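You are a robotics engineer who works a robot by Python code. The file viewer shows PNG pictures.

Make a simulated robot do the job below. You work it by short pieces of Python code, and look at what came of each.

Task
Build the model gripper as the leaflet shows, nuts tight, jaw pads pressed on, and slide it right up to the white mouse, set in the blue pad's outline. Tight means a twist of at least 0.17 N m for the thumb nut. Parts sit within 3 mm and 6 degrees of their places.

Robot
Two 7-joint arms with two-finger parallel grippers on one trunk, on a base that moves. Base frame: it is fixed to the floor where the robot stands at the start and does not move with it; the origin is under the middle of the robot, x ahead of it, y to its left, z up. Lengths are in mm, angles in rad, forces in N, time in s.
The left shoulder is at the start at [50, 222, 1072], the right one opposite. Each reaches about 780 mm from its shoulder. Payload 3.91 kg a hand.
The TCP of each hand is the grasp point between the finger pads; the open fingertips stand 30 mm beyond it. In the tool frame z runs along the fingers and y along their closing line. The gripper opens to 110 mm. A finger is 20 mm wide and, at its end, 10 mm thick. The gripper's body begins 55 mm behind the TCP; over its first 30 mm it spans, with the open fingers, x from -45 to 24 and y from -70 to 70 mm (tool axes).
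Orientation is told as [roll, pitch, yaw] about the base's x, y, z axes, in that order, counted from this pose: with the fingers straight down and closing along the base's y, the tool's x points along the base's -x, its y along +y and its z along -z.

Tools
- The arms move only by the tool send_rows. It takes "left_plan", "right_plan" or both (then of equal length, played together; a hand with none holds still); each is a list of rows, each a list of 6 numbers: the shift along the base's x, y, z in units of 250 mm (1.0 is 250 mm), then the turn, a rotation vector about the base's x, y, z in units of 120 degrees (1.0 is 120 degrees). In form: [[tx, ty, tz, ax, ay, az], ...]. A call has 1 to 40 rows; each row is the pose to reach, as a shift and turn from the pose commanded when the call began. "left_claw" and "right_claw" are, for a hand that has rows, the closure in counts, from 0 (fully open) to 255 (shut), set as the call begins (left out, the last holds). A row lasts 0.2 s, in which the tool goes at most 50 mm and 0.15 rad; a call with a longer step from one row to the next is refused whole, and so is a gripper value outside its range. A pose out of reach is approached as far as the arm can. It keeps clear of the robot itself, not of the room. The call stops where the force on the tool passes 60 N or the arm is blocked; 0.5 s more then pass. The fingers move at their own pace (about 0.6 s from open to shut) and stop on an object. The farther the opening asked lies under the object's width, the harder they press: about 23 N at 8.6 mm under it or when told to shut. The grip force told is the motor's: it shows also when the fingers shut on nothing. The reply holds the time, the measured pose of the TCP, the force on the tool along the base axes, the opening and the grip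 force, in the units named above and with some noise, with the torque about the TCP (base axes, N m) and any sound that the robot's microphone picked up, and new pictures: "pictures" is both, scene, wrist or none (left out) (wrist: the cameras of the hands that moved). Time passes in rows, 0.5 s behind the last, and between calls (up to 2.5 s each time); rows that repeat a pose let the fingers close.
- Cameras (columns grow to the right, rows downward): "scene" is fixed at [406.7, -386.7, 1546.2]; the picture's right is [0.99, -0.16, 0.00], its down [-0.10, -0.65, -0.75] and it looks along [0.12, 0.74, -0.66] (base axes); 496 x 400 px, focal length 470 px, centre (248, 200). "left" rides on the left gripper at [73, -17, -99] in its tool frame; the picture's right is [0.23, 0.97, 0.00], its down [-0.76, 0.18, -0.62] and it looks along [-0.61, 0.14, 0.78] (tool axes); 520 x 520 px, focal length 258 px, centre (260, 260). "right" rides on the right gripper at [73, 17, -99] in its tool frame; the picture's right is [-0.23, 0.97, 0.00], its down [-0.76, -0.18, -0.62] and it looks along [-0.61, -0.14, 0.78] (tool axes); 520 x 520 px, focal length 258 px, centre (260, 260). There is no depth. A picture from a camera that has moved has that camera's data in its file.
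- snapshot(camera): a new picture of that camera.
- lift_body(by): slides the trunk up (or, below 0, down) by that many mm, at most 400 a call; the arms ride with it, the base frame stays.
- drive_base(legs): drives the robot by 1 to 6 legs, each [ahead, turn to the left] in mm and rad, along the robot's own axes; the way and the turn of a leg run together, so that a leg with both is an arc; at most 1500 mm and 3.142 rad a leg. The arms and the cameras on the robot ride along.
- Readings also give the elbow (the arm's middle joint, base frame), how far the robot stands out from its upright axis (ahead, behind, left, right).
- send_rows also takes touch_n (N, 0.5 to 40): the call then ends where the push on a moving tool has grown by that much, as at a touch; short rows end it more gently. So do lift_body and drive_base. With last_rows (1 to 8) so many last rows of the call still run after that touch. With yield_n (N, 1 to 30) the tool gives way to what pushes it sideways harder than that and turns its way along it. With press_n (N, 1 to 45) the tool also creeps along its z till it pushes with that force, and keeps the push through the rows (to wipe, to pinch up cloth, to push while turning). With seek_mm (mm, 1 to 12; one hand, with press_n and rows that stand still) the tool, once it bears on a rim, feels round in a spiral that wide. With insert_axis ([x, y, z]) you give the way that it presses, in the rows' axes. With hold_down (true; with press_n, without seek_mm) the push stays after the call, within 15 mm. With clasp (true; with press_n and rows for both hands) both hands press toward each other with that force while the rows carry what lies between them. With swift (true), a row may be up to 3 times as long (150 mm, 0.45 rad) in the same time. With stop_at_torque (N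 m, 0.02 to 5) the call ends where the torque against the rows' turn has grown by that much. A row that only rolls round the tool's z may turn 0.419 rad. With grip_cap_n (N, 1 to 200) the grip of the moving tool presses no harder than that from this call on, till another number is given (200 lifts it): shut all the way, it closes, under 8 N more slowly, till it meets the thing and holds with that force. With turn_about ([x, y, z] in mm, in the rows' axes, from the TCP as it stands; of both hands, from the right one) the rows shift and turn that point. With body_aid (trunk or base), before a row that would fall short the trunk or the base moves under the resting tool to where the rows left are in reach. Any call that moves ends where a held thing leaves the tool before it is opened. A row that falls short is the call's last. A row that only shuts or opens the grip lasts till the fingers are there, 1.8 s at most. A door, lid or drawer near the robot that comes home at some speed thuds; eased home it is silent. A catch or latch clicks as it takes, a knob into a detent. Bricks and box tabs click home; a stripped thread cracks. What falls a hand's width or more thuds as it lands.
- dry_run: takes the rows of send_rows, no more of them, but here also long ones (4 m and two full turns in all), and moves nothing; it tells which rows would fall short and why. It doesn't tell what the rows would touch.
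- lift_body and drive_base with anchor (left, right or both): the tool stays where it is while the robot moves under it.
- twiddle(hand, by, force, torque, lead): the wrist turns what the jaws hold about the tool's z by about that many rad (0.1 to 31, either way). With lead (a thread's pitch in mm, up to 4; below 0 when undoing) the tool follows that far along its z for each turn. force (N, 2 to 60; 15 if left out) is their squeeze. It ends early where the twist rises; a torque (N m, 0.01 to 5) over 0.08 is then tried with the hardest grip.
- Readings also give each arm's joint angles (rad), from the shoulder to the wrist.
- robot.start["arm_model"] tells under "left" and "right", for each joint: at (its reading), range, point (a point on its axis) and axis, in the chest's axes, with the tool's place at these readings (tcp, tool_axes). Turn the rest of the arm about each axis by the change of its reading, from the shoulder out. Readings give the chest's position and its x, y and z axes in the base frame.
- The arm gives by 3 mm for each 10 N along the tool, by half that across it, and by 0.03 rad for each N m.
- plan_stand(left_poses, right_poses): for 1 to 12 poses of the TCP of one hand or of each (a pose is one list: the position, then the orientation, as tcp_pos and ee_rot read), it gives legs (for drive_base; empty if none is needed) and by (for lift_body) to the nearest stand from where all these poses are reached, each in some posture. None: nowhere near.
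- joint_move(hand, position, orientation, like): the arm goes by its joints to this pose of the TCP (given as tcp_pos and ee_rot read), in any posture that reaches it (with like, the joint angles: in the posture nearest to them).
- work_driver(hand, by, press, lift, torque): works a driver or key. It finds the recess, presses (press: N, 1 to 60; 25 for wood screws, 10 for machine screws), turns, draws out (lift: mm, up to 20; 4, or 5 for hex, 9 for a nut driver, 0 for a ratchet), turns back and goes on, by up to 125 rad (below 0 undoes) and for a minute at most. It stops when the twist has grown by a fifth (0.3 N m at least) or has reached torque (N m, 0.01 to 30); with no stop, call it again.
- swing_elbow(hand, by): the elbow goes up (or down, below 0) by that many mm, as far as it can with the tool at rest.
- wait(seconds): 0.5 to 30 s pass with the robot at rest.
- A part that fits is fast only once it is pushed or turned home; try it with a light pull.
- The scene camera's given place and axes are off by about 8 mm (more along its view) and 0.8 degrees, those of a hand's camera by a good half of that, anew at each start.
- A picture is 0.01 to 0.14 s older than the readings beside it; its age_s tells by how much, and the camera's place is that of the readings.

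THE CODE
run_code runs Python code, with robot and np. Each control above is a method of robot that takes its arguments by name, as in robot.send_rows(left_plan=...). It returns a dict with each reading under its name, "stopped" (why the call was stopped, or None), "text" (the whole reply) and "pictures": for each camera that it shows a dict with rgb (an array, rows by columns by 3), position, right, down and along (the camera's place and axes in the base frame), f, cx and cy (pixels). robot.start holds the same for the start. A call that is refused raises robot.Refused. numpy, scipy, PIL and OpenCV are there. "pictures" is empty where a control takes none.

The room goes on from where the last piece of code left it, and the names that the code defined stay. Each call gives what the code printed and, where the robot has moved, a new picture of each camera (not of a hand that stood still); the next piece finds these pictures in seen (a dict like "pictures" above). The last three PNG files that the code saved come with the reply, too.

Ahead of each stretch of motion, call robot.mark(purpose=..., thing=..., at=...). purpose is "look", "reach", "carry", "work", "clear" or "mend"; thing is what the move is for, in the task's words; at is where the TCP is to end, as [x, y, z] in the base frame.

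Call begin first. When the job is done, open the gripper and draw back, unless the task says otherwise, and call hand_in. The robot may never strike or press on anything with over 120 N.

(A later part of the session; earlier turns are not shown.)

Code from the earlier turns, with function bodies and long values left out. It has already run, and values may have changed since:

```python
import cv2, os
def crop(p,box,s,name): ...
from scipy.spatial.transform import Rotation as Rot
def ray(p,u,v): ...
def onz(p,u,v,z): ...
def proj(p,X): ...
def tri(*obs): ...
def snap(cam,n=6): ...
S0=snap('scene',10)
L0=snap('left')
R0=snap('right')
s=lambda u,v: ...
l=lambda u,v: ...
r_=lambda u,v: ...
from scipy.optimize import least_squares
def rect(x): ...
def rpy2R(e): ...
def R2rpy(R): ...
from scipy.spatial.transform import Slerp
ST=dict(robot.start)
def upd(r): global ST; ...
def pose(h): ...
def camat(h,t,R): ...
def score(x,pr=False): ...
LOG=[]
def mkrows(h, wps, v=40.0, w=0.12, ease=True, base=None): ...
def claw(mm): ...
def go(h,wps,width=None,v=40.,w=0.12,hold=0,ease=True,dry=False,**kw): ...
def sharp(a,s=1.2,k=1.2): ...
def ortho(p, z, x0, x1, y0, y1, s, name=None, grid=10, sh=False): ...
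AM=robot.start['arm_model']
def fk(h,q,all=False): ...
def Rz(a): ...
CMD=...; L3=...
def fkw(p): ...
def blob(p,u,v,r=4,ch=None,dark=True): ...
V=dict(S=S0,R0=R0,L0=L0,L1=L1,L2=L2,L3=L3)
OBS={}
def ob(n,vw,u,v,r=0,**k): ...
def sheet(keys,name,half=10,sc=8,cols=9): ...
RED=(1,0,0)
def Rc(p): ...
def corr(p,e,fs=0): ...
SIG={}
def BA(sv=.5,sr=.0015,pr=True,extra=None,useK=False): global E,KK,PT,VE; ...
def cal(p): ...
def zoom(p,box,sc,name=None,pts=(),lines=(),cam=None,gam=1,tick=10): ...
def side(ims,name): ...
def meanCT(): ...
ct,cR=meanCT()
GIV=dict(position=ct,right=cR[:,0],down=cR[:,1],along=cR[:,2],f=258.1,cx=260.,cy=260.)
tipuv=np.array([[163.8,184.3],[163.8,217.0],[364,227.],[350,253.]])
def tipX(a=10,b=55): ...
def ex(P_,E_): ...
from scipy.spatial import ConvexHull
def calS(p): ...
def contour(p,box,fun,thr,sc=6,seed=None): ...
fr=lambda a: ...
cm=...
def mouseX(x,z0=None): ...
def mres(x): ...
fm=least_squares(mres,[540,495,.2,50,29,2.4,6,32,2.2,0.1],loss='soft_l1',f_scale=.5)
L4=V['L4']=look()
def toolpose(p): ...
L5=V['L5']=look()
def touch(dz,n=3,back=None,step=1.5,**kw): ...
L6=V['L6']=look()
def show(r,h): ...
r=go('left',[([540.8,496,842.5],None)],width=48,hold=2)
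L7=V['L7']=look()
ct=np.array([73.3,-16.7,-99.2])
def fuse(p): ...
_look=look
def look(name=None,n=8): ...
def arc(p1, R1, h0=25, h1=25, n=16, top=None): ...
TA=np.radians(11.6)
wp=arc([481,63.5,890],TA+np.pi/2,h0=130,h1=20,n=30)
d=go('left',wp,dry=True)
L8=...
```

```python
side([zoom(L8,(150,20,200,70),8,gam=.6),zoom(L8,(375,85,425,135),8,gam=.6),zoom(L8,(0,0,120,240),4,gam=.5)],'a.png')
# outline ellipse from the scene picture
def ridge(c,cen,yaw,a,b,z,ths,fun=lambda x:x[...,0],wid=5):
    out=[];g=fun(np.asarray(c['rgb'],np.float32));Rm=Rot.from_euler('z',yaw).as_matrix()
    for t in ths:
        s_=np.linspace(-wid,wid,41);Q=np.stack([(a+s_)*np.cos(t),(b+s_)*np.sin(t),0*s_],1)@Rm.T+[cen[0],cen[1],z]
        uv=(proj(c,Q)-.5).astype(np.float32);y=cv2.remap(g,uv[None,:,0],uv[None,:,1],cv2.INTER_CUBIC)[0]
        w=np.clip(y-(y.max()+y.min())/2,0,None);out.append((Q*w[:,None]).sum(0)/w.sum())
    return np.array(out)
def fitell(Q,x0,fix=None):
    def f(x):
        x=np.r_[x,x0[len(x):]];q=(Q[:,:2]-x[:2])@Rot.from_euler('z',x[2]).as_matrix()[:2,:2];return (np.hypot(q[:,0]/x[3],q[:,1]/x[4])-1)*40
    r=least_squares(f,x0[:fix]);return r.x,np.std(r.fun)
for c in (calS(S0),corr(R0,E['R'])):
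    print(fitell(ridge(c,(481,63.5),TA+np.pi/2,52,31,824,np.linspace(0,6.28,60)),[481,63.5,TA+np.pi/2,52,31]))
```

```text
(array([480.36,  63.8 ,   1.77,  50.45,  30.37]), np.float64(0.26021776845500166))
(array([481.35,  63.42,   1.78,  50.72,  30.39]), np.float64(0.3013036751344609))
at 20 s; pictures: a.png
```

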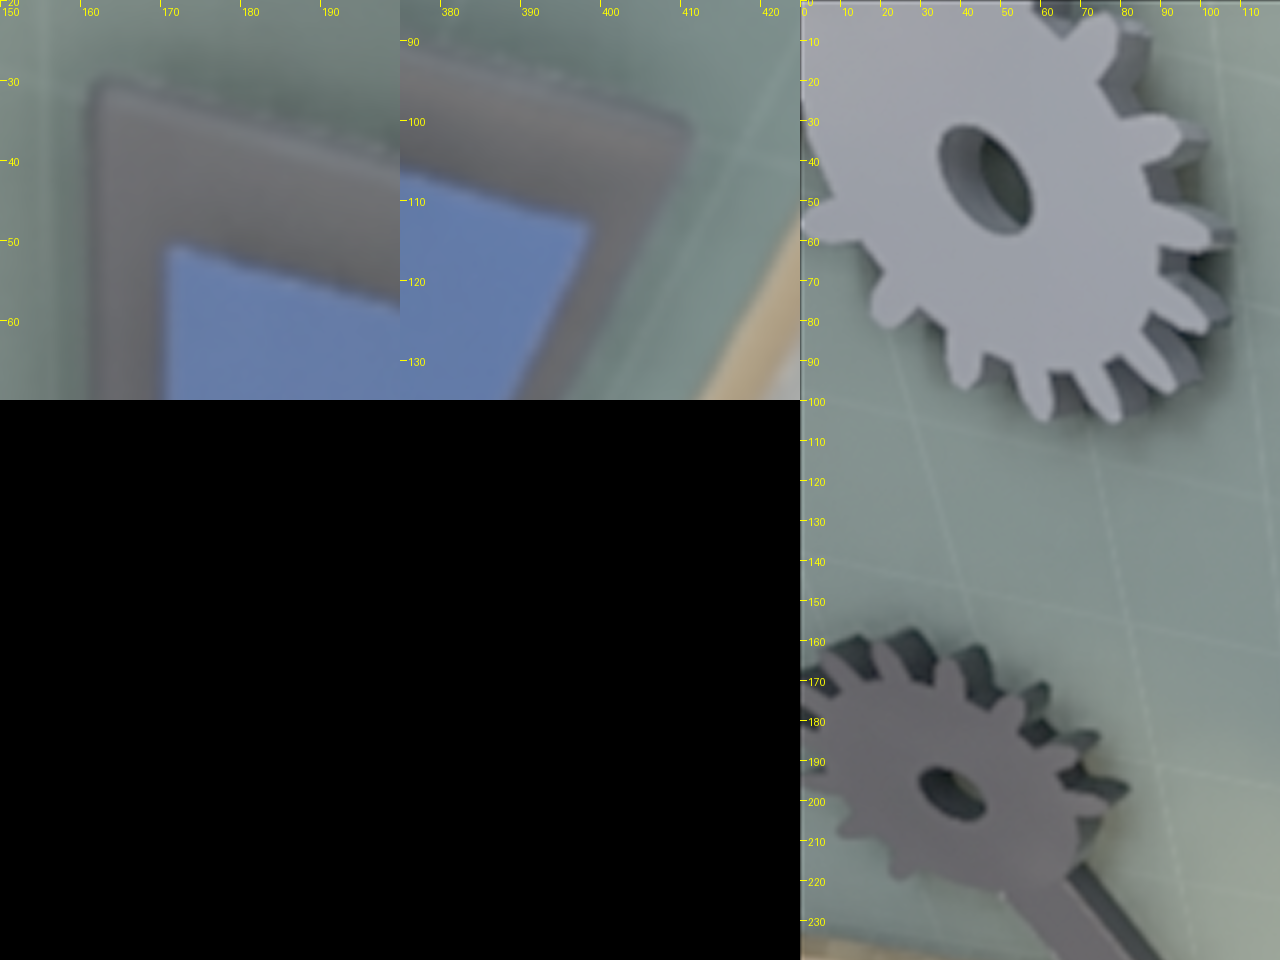

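```python
ob('blueFF','L8',170.7,50.1);ob('blueFN','L8',399.2,112.9);ob('greyH','L8',46.5,44.8);ob('blackH','L8',38.1,198.2)
ob('blackH','S',140+667/4,140+620/4);ob('blackH','R0',210+473/4,100+727/4)
ob('padB','L3',137/3,490.5/3)
def ex(P_,E_): return np.r_[((proj(corr(GIV,E_['L']),tipX(9.6))-tipuv)/1.0).ravel(),(P_['nutA'][2]-P_['nutB'][2])/.3,(P_['blueFF'][2]-P_['blueFN'][2])/.3,(P_['greyH'][2]-P_['blackH'][2])/.3,(P_['padA'][2]-P_['padB'][2])/.3]
BA(sv=.4,sr=.0012,extra=ex,pr=2)
print('cam in tool',corr(GIV,E['L'])['position'])
def cv_(v): return corr(V[v],E[v[0]]+VE.get(v,0))
zb=(PT['blueFF'][2]+PT['blueFN'][2])/2
for c in (cv_('S'),cv_('R0')):
    print(fitell(ridge(c,(481,63.5),TA+np.pi/2,52,31,zb,np.linspace(0,6.28,60)),[481,63.5,TA+np.pi/2,52,31]))
Q=ridge(cal(L8),(481,63.5),TA+np.pi/2,50.5,30.4,zb,np.linspace(2.6,4.4,30),wid=3)
print(fitell(Q,[481,63.5,TA+np.pi/2,50.5,30.4],2))
dd=PT['blueFF']-PT['blueFN'];print(np.degrees(np.arctan2(dd[1],dd[0])),np.linalg.norm(dd))
# refit the mouse with the closer views
ZM=811.2
def mfun(a): return a[...,0]-0*a[...,1]
cm=[(cv_('L3'),cm[0][1],cm[0][2]),(cv_('L4'),contour(L4,(215,100,328,265),fr,125),(215,100,328,265)),(cv_('L5'),contour(L5,(205,115,345,305),lambda a:np.maximum(a[...,0]-135,(a[...,0]-a[...,1])*5),0),(205,115,345,305)),(cv_('S'),contour(S0,(212,165,262,197),lambda a:a[...,2],100),(212,165,262,197))]
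fm=least_squares(mres,fm.x,loss='soft_l1',f_scale=.5);print(fm.x,np.std(fm.fun),L7['T'][0])
ims=[]
for c,k,b in cm:
    q=proj(c,mouseX(fm.x));hh=q[ConvexHull(q).vertices];ims.append(zoom(c,b,4,lines=[k,np.r_[hh,hh[:1]]]))
side(ims,'a.png')
zoom(L8,(180,80,380,320),4,'b.png',pts=Q,cam=cal(L8));
```

```text
cost 18.607477949138087 n 73 rms 0.20207176589624343 K [0. 0.]
S [ 10.93   2.7  -10.75] [-0.13  0.42 -0.31]
R [-0.74 -3.42 -4.46] [0.35 0.29 0.07]
L [-2.34 -0.43  3.84] [-0.   -0.4   0.04]
L sd [0.36 0.36 0.66] [0.09 0.08 0.09]
L0 [-0.1   0.12  0.23] [-0.02  0.03 -0.01]
L1 [-0.2  -0.28 -0.12] [ 0.09 -0.05  0.01]
L2 [0.13 0.21 0.11] [-0.05  0.02 -0.  ]
L3 [ 0.01 -0.09 -0.14] [ 0.01 -0.    0.  ]
L4 [0.19 0.   0.04] [-0.01 -0.   -0.02]
L5 [ 0.06  0.16 -0.07] [-0.    0.01  0.01]
L6 [ 0.08 -0.1   0.13] [-0.01 -0.01 -0.01]
L7 [-0.21 -0.1  -0.07] [ 0.02 -0.    0.01]
L8 [ 0.05  0.1  -0.09] [-0.   -0.02  0.02]
blackH [623.99 135.6  817.79] [0.84 0.96 1.34]
blueFF [555.13  15.26 822.59] [0.57 0.53 1.  ]
blueFN [433.   -10.39 822.52] [0.63 0.58 0.97]
greyH [613.84  39.59 817.77] [0.82 0.6  1.34]
leafBR [424.74 636.36 802.61] [0.62 0.65 1.13]
matFL [293.59 544.53 808.84] [1.01 1.05 3.59]
matFR [623.92 615.34 808.41] [1.88 1.33 2.52]
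nutA [514.75 425.2  823.76] [0.4  0.33 0.8 ]
nutB [568.55 256.95 823.79] [0.49 0.49 0.8 ]
padA [543.26 561.49 824.43] [0.68 0.5  0.95]
padB [628.54 260.08 824.55] [0.64 0.58 0.94]
pinion [593.84 571.82 817.8 ] [0.7  0.49 0.99]
redH1 [598.83 421.44 814.82] [0.87 0.43 1.1 ]
redH2 [606.81 373.58 814.8 ] [1.07 0.78 1.23]
redH3 [642.85 379.57 814.83] [1.31 0.76 1.41]
yelBF [476.47 348.7  828.51] [0.72 0.7  1.53]
yelBN [371.54 326.81 829.57] [0.77 0.72 1.41]
yelFN [394.49 218.54 829.47] [0.75 0.63 1.25]
bad [(('matFR', 'S'), array([-1.2 ,  0.37]))]
cam in tool [ 70.77 -18.51 -95.93]
(array([481.09,  64.31,   1.77,  50.74,  30.48]), np.float64(0.2570534661260781))
(array([482.21,  63.96,   1.78,  50.88,  30.49]), np.float64(0.3009980174536634))
(array([480.73,  63.91]), np.float64(0.5070597044873831))
11.864961877254586 124.79657642285794
[539.89 497.36   0.19  49.06  29.07   2.5    2.91  31.89   3.05  -0.04] 0.2540200814928599 [540.78 495.83 842.6 ]
at 20 s; pictures: a.png, b.png
```

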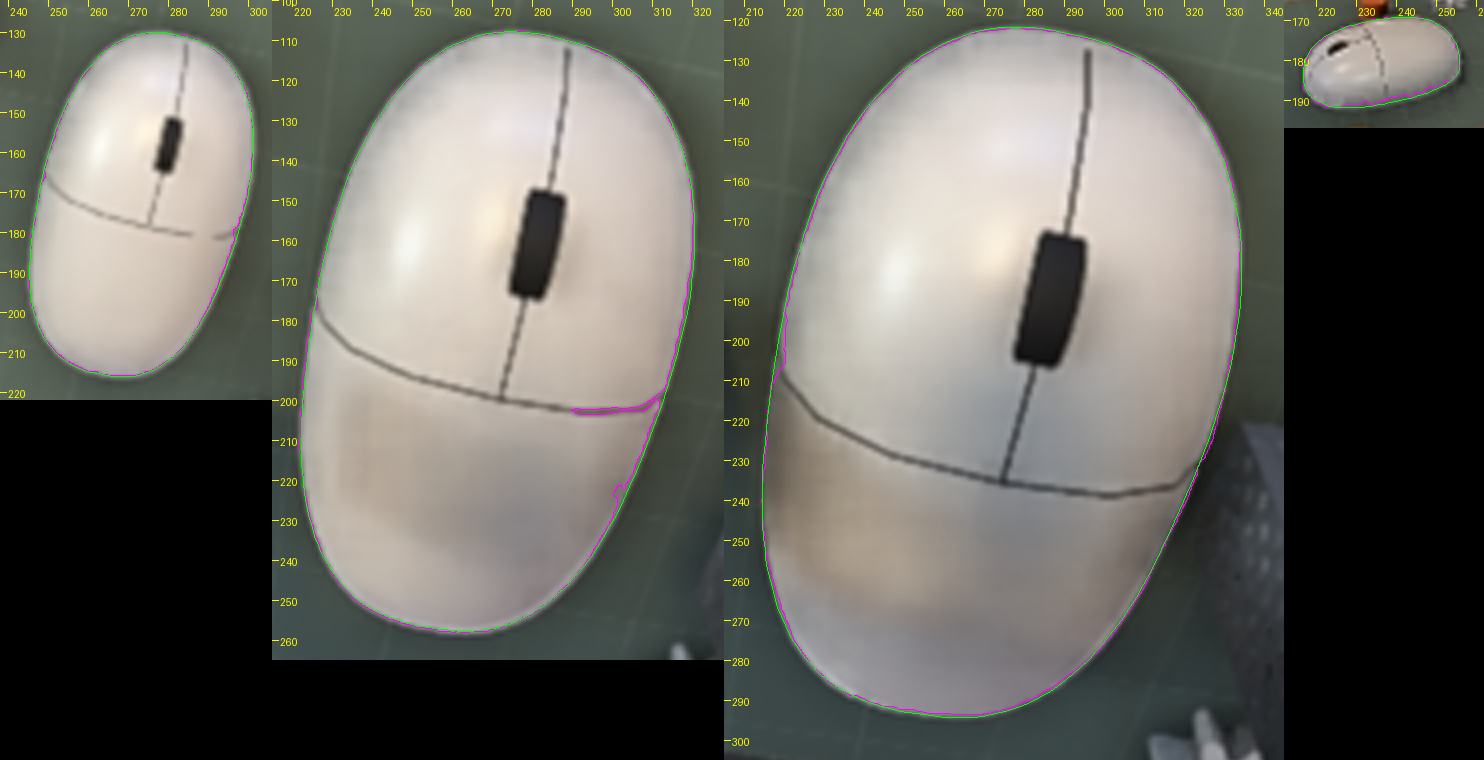

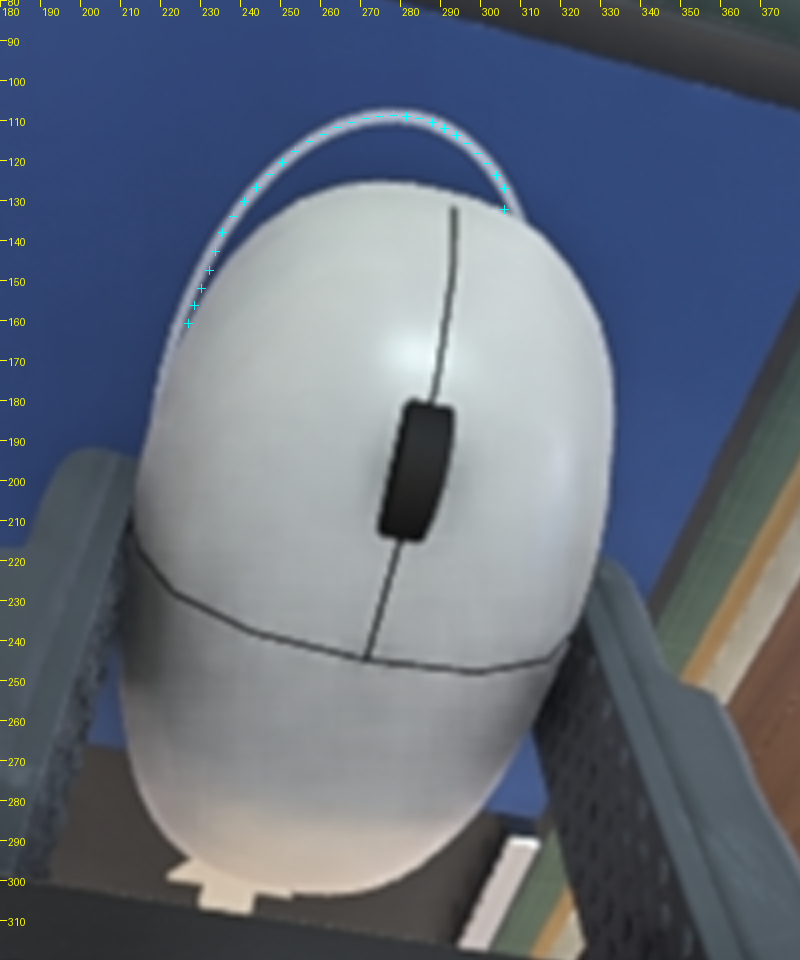

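```python
TA=np.radians(11.8)
go('left',[([480.9,64.6,856],Rz(1.769))],v=18)
r=touch(-6,3,step=1.2)
L9=look('L9')
ortho(cal(L9),822.5,400,660,-30,230,4,'a.png',10);
```

```text
t 21.0 stop: None | pos [482.2, 64.5, 874.3] rot [0.008, -0.002, 1.764] F [-0.4, -0.6, -0.4] T [0.02, 0.0, -0.02] w 56.8 gf 19.8
   extra {'left hand out of reach, approached as far as the arm can': 'row 3 (row 3: joint 3, 7 at its end (1 is at the shoulder); short by 13.0 mm and 0.017 rad)'}
t 22.3 stop: None | pos [483.5, 64.1, 869.0] rot [0.01, -0.002, 1.764] F [-0.4, -0.1, -1.5] T [0.0, 0.0, 0.02] w 56.8 gf 19.3
L9 fused [483.06  64.56 869.36] [   8.61   -4.12 1764.04] | cmd [480.9  64.6 850. ] fk-tcp [-0.1   0.17  0.47] cam-tcp [-1.4   1.38  0.54]
at 22 s; pictures: scene, left, a.png
```

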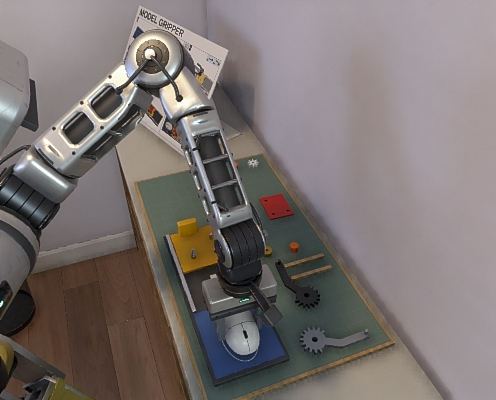

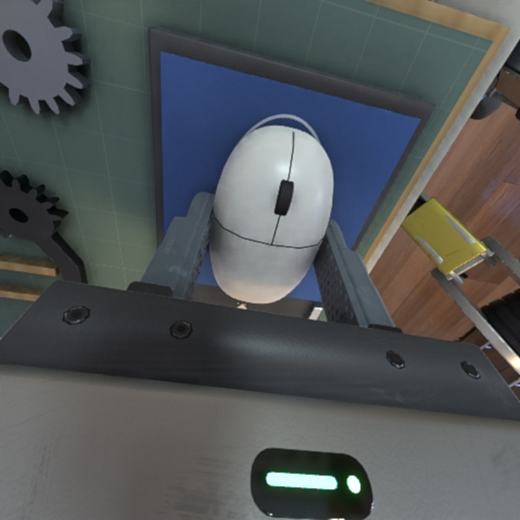

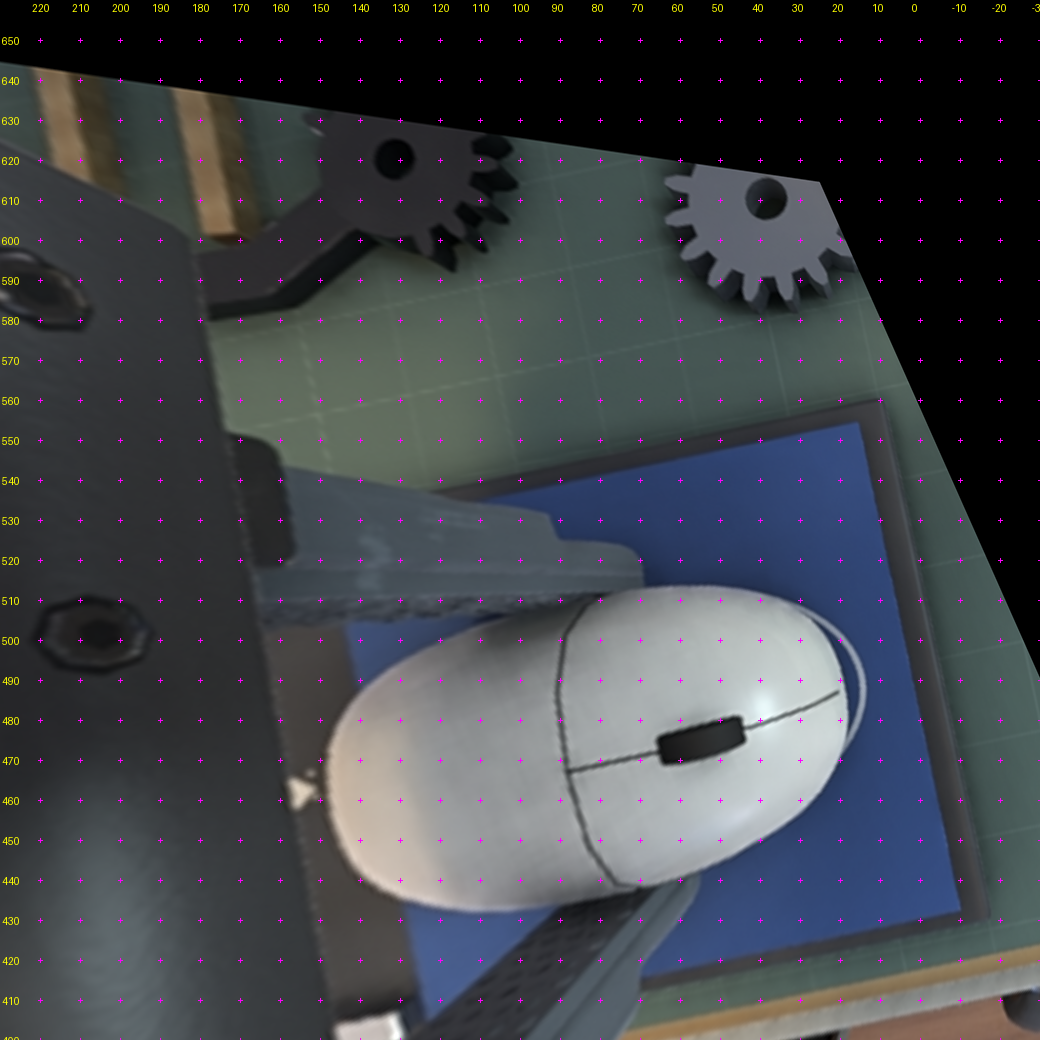

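```python
print(r['text'])
print(L8['q'])
RNG=np.array(AM['left']['range'])
def ik(t,R,q0,chest=None,reg=1e-2,fixj=None):
    cp,ca=chest or (ST['chest position'],ST['chest axes']);Rc_=np.array(ca).T;tt=Rc_.T@(np.array(t)-cp);RR=Rc_.T@R
    def f(q):
        a,b=fk('left',q);return np.r_[(a-tt)/100,Rot.from_matrix(b@RR.T).as_rotvec(),reg*(q-q0),[] if fixj is None else [q[fixj[0]]-fixj[1]]]
    s_=least_squares(f,np.clip(q0,RNG[:,0]+1e-3,RNG[:,1]-1e-3),bounds=(RNG[:,0],RNG[:,1]),max_nfev=60)
    return s_.x,np.linalg.norm(s_.fun[:6])
def elbow(q): return np.array(ST['chest axes']).T@fk('left',q,True)[1][3]+ST['chest position']
def marg(q): return np.minimum(q-RNG[:,0],RNG[:,1]-q).min()
rs=np.random.RandomState(0)
def sols(t,R,n=40):
    out=[]
    for i in range(n):
        q,e=ik(t,R,rs.uniform(RNG[:,0],RNG[:,1]),reg=1e-3)
        if e<2e-3: out.append(q)
    return sorted(out,key=lambda q:q[2])
for q in sols([481,64.6,853],Rz(1.769)):print(q,elbow(q),round(marg(q),2))
```

```text
time_s: 22.3
left_tcp_pos: [483.5, 64.1, 869.0]
left_ee_rot: [0.01, -0.002, 1.764]
left_ft_force: [-0.4, -0.1, -1.5]
left_ft_torque: [0.0, 0.0, 0.02]
left_width: 56.8
left_finger_force: 19.3
left_joint angles: [2.321, 0.504, -2.574, 2.019, 2.058, -0.862, 3.014]
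left_elbow: [398.2, 270.0, 1243.9]
right_tcp_pos: [300.9, -382.4, 1080.5]
right_ee_rot: [0.001, 0.0, -0.262]
right_ft_force: [-0.2, -0.6, 0.8]
right_ft_torque: [0.0, 0.01, 0.0]
right_width: 109.9
right_finger_force: 0.0
right_joint angles: [2.136, 1.194, -1.517, 1.991, -1.112, 1.997, -2.238]
right_elbow: [84.8, -523.8, 1141.2]
left joints allow a turn about the tool's z of: [6.109, 0.0]
trunk travel left (down, up): [-314.0, 169.0]
robot x, y, heading: [60.3, -7.5, -0.263]
stands out: [465.0, 293.0, 427.0, 555.0]
chest position: [59.5, -7.2, 1072.3]
chest axes: [[0.9659, -0.259, -0.0001], [0.259, 0.9659, 0.0], [0.0001, 0.0, 1.0]]
[2.379, 0.515, -2.56, 2.033, 2.096, -0.899, 3.009]
[ 1.9   0.79 -2.07  2.03 -1.47  1.24  0.06] [ 422.63  331.72 1135.44] 0.48
[ 1.56  0.86 -1.66  2.03 -1.62  1.49  0.06] [ 422.27  346.09 1067.83] 0.48
[ 1.4   0.86 -1.47  2.03 -1.69  1.6   0.05] [ 419.71  346.59 1037.95] 0.41
[ 1.31  0.85 -1.37  2.03 -1.72  1.65  0.05] [ 417.81  345.47 1022.51] 0.35
[ 1.08  0.8  -1.09  2.03 -1.83  1.82  0.01] [409.85 336.39 976.91] 0.19
[ 1.02  0.77 -1.01  2.03 -1.86  1.87 -0.  ] [406.77 331.94 963.49] 0.14
[ 0.93  0.73 -0.9   2.03 -1.92  1.95 -0.03] [401.5  323.62 943.56] 0.06
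[ 0.92  0.72 -0.89  2.03 -1.92  1.96 -0.03] [400.73 322.36 940.93] 0.05
[ 0.87  0.68 -0.82  2.03 -1.96  2.01 -0.06] [396.81 315.69 928.25] 0.0
[ 0.87  0.68 -0.82  2.03 -1.96  2.01 -0.06] [396.81 315.69 928.25] 0.0
at 22 s; pictures: none, as the robot has not moved
```

```python
q0=np.array(ST['left_joint angles'])
for d in (0,20,40,60,80,100):
    ch=(np.array(ST['chest position'])-[0,0,d],ST['chest axes'])
    q,e=ik([480.9,64.6,852],Rz(1.769),q0,chest=ch,reg=1e-4,fixj=(2,-2.54));print(d,q,round(e,4))
CMD['left']=L9['T']
go('left',[([480.9,64.6,853],Rz(1.769))],v=10,dry=True)
```

```text
0 [ 2.25  0.53 -2.55  2.    2.02 -0.86  3.  ] 0.0445
20 [ 2.31  0.53 -2.55  2.02  2.05 -0.89  3.  ] 0.0268
40 [ 2.37  0.54 -2.54  2.03  2.09 -0.92  3.  ] 0.0077
60 [ 2.43  0.54 -2.54  2.03  2.14 -0.96  2.98] 0.0
80 [ 2.48  0.53 -2.54  2.02  2.2  -0.99  2.94] 0.0
100 [ 2.54  0.53 -2.54  2.01  2.26 -1.03  2.9 ] 0.0
4 left hand would fall short: row 2, 3, 4 (row 2: joint 3, 7 at its end (1 is at the shoulder); short by 7.0 mm and 0.017 rad; another posture of the arm reaches the last pose; with body_aid the robot looks for a place from which the rows are in reach)
at 22 s; pictures: scene
```

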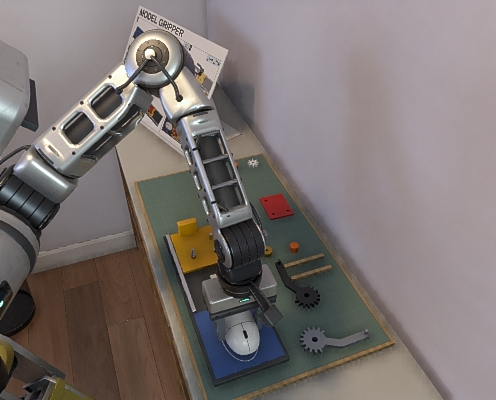

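```python
robot.mark(purpose='carry',thing='white mouse',at=[481,64.6,853])
r=upd(robot.lift_body(by=-70,anchor='left'));show(r,'left');print(r['left_joint angles'],r['chest position'],r['right_tcp_pos'])
L10=look('L10');CMD['left']=L10['T']
go('left',[([480.9,64.6,850],Rz(1.769))],v=10,dry=True)
```

```text
t 24.0 stop: None | pos [482.3, 64.6, 869.6] rot [0.01, -0.002, 1.764] F [0.4, 0.9, -0.2] T [-0.01, -0.02, -0.01] w 56.8 gf 19.2
[2.466, 0.571, -2.487, 2.0, 2.187, -1.063, 2.937] [60.0, -7.7, 1001.0] [301.9, -381.4, 1010.0]
L10 fused [482.98  64.68 870.02] [   8.87   -3.22 1764.04] | cmd [483.06  64.56 869.36] fk-tcp [ 1.52 -0.22  0.62] cam-tcp [0.05 0.64 0.52]
4 every row is in reach
at 24 s; pictures: scene, right
```

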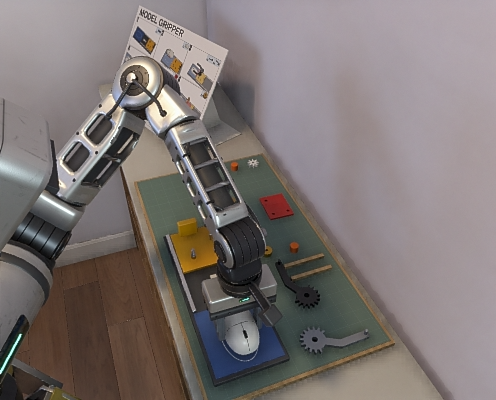

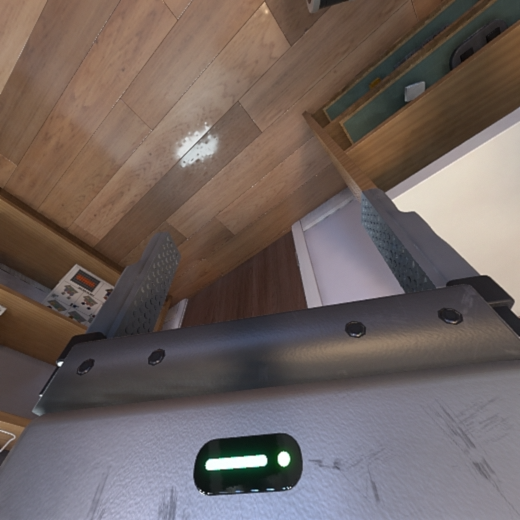

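```python
def land(p,R,ztouch,n=3,over=3,v=5,slow=1.2,pre=3,**kw):
    # one call: go to pre mm above the expected touch, then creep on till the touch
    p=np.array(p,float)[:2];rows,_=mkrows('left',[(np.r_[p,ztouch+pre],R)],v=v,ease=False);last=rows[-1]
    k=int(np.ceil((pre+over)/slow))
    for i in range(k): rows.append([last[0],last[1],last[2]-(pre+over)*(i+1)/k/250]+last[3:])
    r=upd(robot.send_rows(left_plan=rows,touch_n=n,**kw));show(r,'left');LOG.append(('left',None,r))
    z=fk('left',r['left_joint angles'])[0][2]*.6+r['chest position'][2]*.6+.4*r['left_tcp_pos'][2]
    CMD['left']=(np.r_[p,z if r['stopped'] else ztouch-over],R);return r
r=land([480.9,64.6],Rz(1.769),853.3)
L11=look('L11')
ortho(cal(L11),822.5,420,560,-20,150,6,'a.png',10);
```

```text
t 25.4 stop: stopped in row 5 (left hand): the force on the tool changed by as much as was asked; the commanded pose now lies on the row's line, as far along as the tool got | pos [481.2, 63.0, 855.2] rot [0.0, -0.001, 1.764] F [-0.2, -0.5, 0.2] T [-0.02, 0.02, 0.0] w 56.8 gf 19.3
L11 fused [481.19  63.47 856.18] [   0.34   -1.   1763.76] | cmd [480.9   64.6  855.96] fk-tcp [0.24 0.68 1.26] cam-tcp [-0.41  0.62  1.51]
at 25 s; pictures: scene, left, a.png
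```

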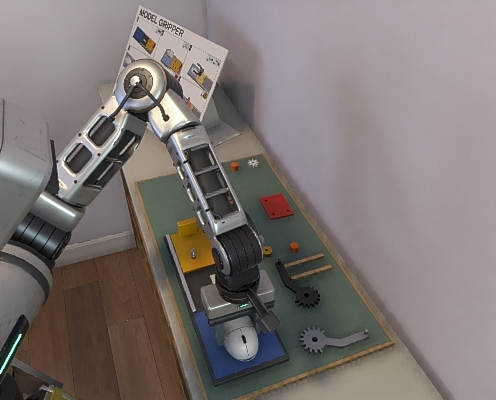

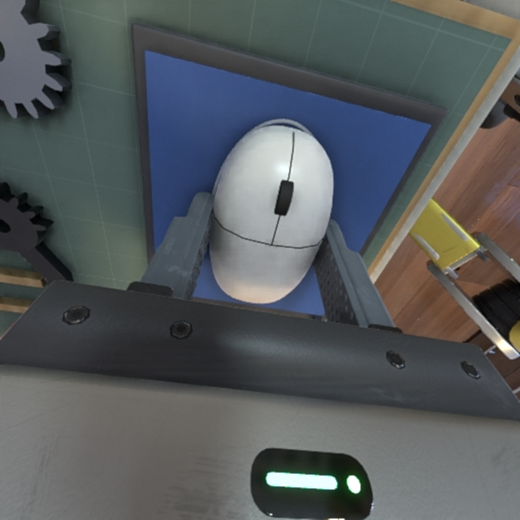

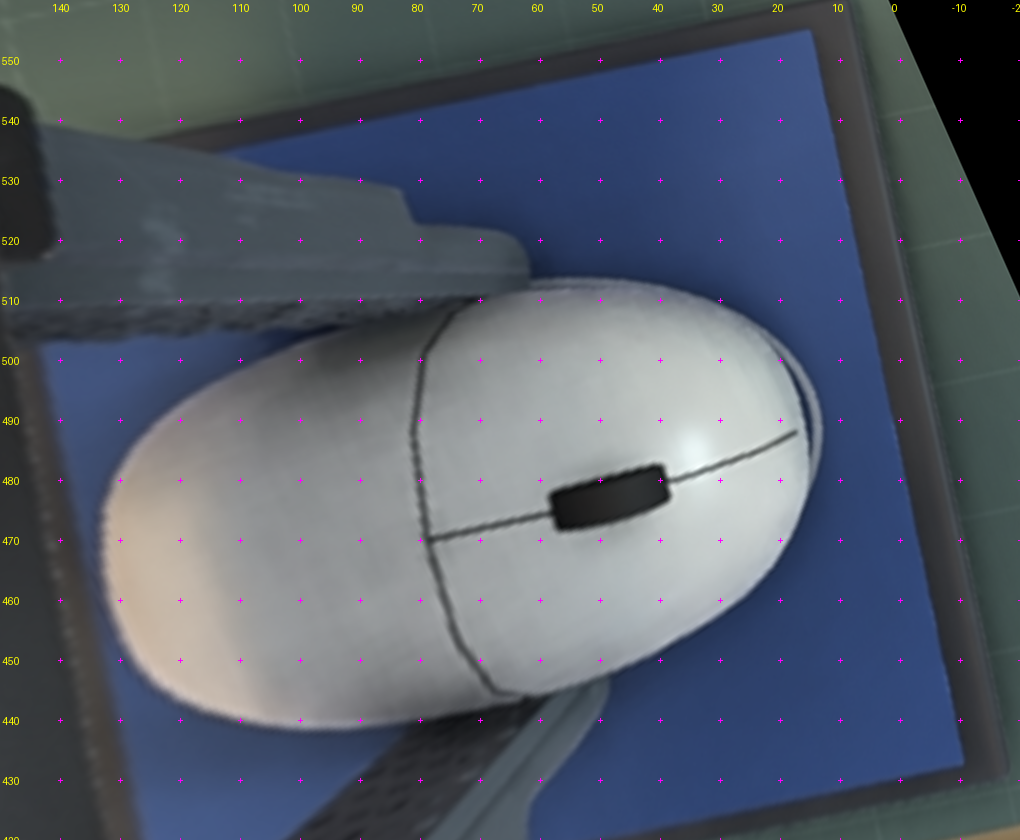

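```python
def gam(p,g): q=dict(p);q['rgb']=np.clip(np.asarray(p['rgb'],float)/255,0,1)**g*255;return q
ortho(gam(calS(S0),.7),817.8,570,730,0,240,6,'a.png',10,sh=True)
ortho(gam(cv_('L8'),.5),817.8,570,660,0,240,6,'b.png',10);
```

```text
at 25 s; pictures: a.png, b.png
```

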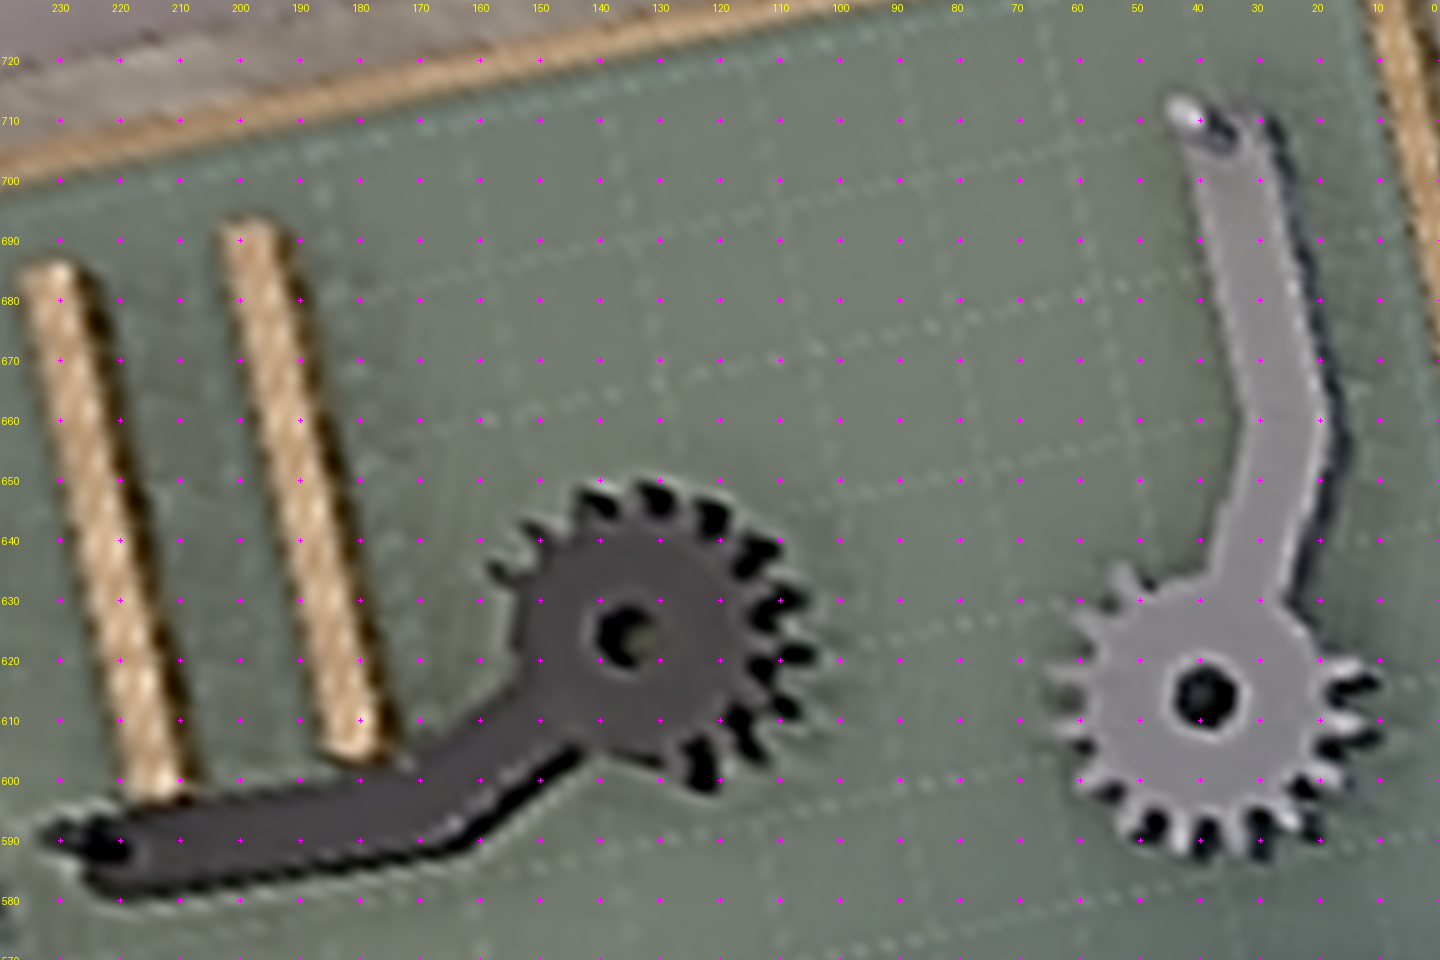

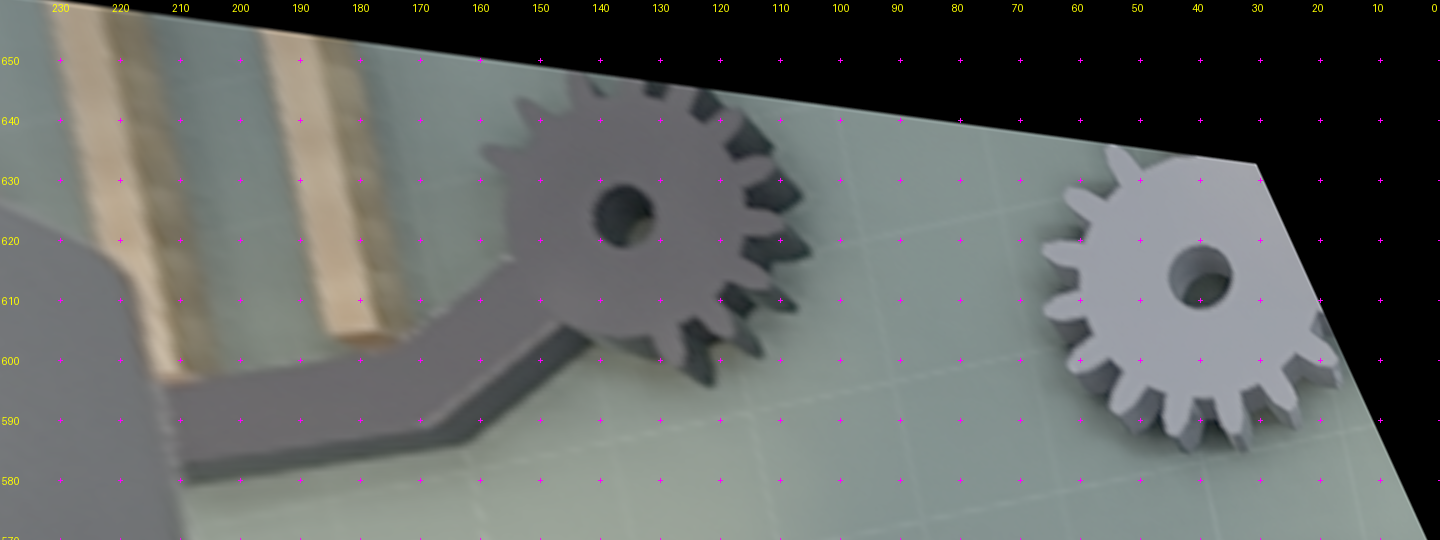

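```python
side([zoom(L0,(160,205,250,280),8),zoom(R0,(365,130,460,225),8)],'a.png')
side([zoom(S0,(160,212,240,280),9),zoom(L3,(100,10,175,80),8)],'b.png')
for yw,yp in((121.5,-55.7),(144,-33.2)):
    wp=arc([624,135.6,842.5],np.radians(yw),h0=90,h1=90,n=20)
    go('left',wp,dry=True)
    q,e=ik([624,135.6,842.5],Rz(np.radians(yw)),np.array(ST['left_joint angles']),reg=1e-4,fixj=(2,-2.5));print(q,e)
```

```text
8 every row is in reach
[ 2.2   0.64 -2.5   1.46  2.17 -1.18  2.84] 1.0131036912169197e-08
9 left hand would fall short: row 5, 6, 7, 8, 9 (row 5: joint 3, 7 at its end (1 is at the shoulder); short by 7.0 mm and 0.052 rad; another posture of the arm reaches the last pose; with body_aid the robot looks for a place from which the rows are in reach)
[ 2.18  0.61 -2.55  1.36  2.33 -1.21  3.  ] 0.14731752572087387
at 25 s; pictures: scene, a.png, b.png
```

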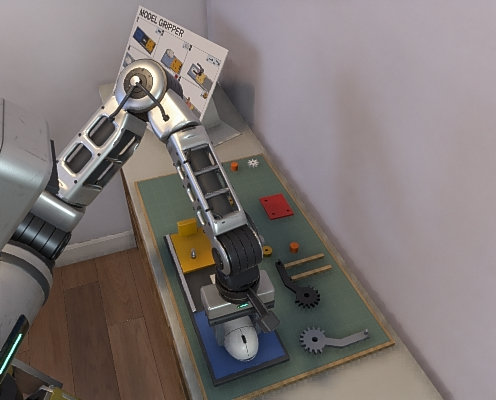

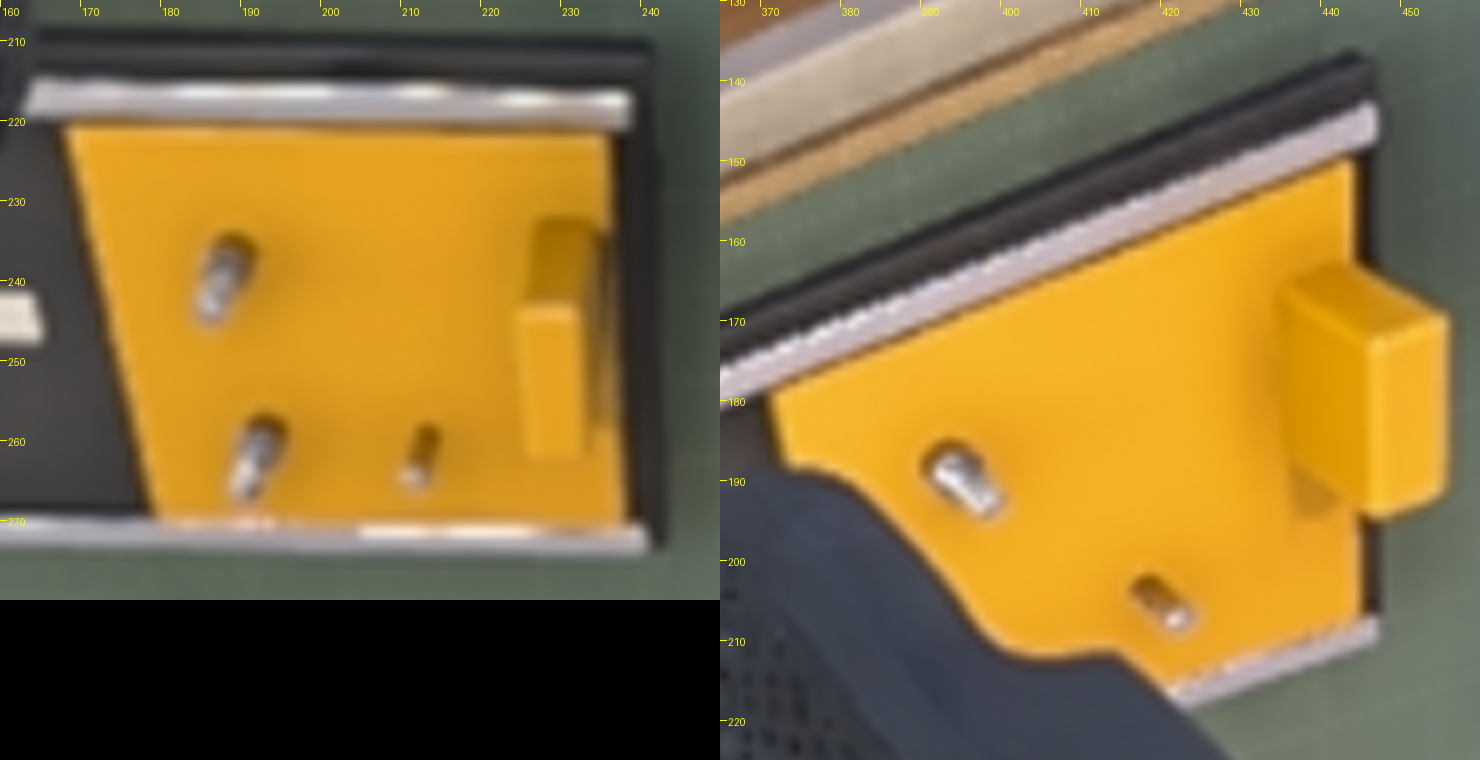

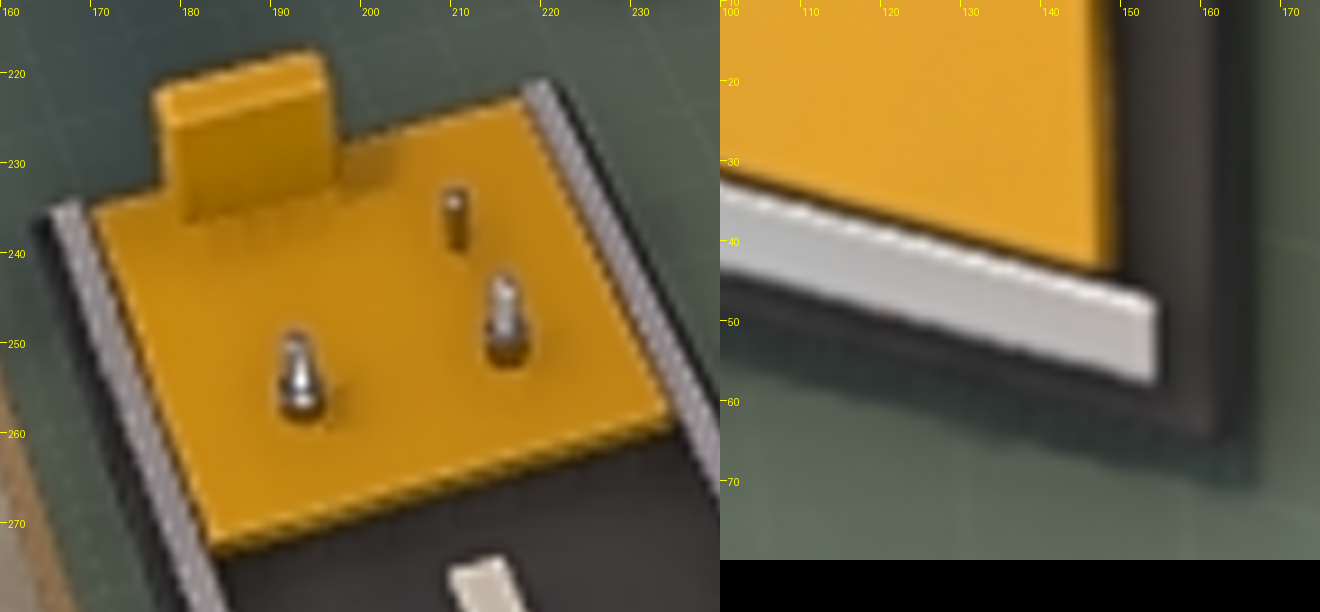

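```python
cS,cL0,cR0,cL3=cv_('S'),cv_('L0'),cv_('R0'),cv_('L3')
print('far rail end mid',tri((cS,219.4,221.2),(cL3,154.5,52.5),(cL0,240.8,272.2),(cR0,447.2,208.5)))
print('near rail end mid',tri((cS,167,234.6),(cL0,238.6,218.8),(cR0,447.2,145.2)))
print('near post top',tri((cS,192.7,250),(cL0,186,244),(cR0,398.3,193)))
print('near post base',tri((cS,193.5,257),(cL0,189,236.7),(cR0,393.4,187.6)))
print('far post top',tri((cS,216,243.3),(cL0,190.5,266)))
print('far post base',tri((cS,216.3,251),(cL0,193.2,259.3)))
print('pin top',tri((cS,210.5,233.5),(cL0,211.8,265),(cR0,422.6,207.3)))
print('pin base',tri((cS,211,239),(cL0,213.6,259.3),(cR0,418.3,203.2)))
print('handle top',tri((cS,178.7,225.3),(cL0,224.8,242.8),(cR0,446,172.3)),tri((cS,195,217.3),(cL0,233.3,262.2),(cR0,456,191.8)))
```

```text
far rail end mid (array([480.46, 354.25, 827.78]), [0.4, 0.1, 1.0, 0.7])
near rail end mid (array([364.82, 329.96, 829.03]), [0.6, 0.1, 0.7])
near post top (array([415.93, 253.31, 853.73]), [0.3, 0.2, 0.2])
near post base (array([415.9 , 253.78, 832.37]), [0.3, 0.3, 0.5])
far post top (array([463.4 , 263.58, 853.44]), [0.9, 0.9])
far post base (array([464.  , 263.46, 831.94]), [0.4, 0.4])
pin top (array([455.9 , 299.17, 848.23]), [0.2, 0.2, 0.4])
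pin base (array([456.43, 299.92, 831.21]), [0.2, 0.2, 0.3])
handle top (array([391.65, 315.18, 865.32]), [0.9, 0.4, 0.5]) (array([427.14, 334.89, 866.11]), [0.5, 0.8, 0.9])
at 25 s; pictures: none, as the robot has not moved
```

```python
def hop(p1,yaw1,up0,up1,ztop=None,n=24,h=22):
    # straight up to z=up0, rounded transit, straight down from z=up1 to p1
    p0,R0_=CMD['left'];p1=np.array(p1,float);a=np.r_[p0[:2],max(up0,p0[2])];b=np.r_[p1[:2],max(up1,p1[2])];y0=R2rpy(R0_)[2]
    zt=max(a[2],b[2])+h if ztop is None else ztop
    out=[(a,R0_)] if a[2]>p0[2]+.5 else []
    for u in np.linspace(0,1,n+1)[1:]:
        k=3*u*u-2*u**3;p=a+(b-a)*k;p[2]=(1-u)**3*a[2]+3*u*(1-u)*zt+u**3*b[2]
        out.append((p,Rz(y0+k*(yaw1-y0))))
    if b[2]>p1[2]+.5: out.append((p1,Rz(yaw1)))
    return out
def timed(wps,v=42,w=.135,v0=7,v1=7,acc=9,wait=0):
    # rows with gentle start and end
    t0,R0_=CMD['left'];P_=np.array([t0]+[a for a,b in wps]);Rs=[R0_]+[b for a,b in wps]
    seg=[max(np.linalg.norm(P_[i+1]-P_[i]),np.linalg.norm(Rot.from_matrix(Rs[i+1]@Rs[i].T).as_rotvec())*v/w,1e-3) for i in range(len(wps))]
    cs=np.r_[0,np.cumsum(seg)];n=1
    while True:
        st=np.minimum(v,np.minimum(v0+acc*np.arange(n),v1+acc*np.arange(n)[::-1]))
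        if st.sum()>=cs[-1]:break
        n+=1
    ss=np.clip(np.cumsum(st)/st.sum()*cs[-1],0,cs[-1]);sl=Slerp(cs,Rot.from_matrix(np.array(Rs)));rows=[[0.]*6]*wait
    for q in ss:
        p=np.array([np.interp(q,cs,P_[:,k]) for k in range(3)]);rv=Rot.from_matrix(sl(q).as_matrix()@R0_.T).as_rotvec()
        rows.append([float(a) for a in np.r_[(p-t0)/250,rv/np.radians(120)]])
    return rows
def fly(wps,width=None,dry=False,kw={},**k):
    rows=timed(wps,**k);d=robot.dry_run(left_plan=rows)
    if dry or 'every row' not in d['text']:
        print(len(rows),d['text'])
        if dry:return
        raise RuntimeError('not in reach; nothing moved')
    a=dict(left_plan=rows,**kw)
    if width is not None:a['left_claw']=claw(width)
    r=upd(robot.send_rows(**a));show(r,'left');LOG.append(('left',wps[-1],r));print('   q',r['left_joint angles'],len(rows),'rows')
    CMD['left']=pose('left') if (r['stopped'] or 'out of reach' in r['text']) else (np.array(wps[-1][0],float),wps[-1][1])
    return r
robot.mark(purpose='reach',thing='black jaw',at=[624,135.6,843])
fly(hop([624,135.6,866],np.radians(121.5),893,885),width=66,wait=1)
L12=look('L12');S3=snap('scene')
ortho(gam(cal(L12),.5),818,570,670,90,240,9,'a.png',10);
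```

```text
t 28.3 stop: None | pos [622.8, 134.9, 866.2] rot [-0.003, 0.001, 2.121] F [1.1, 0.1, -0.4] T [-0.05, -0.04, -0.03] w 65.7 gf 0.0
   q [2.117, 0.735, -2.253, 1.449, 2.011, -1.347, 2.909] 11 rows
L12 fused [623.71 135.2  865.78] [  -0.78    1.67 2120.35] | cmd [624.  135.6 866. ] fk-tcp [ 1.28  0.67 -0.82] cam-tcp [ 1.22  0.03 -0.21]
at 28 s; pictures: scene, left, a.png
```

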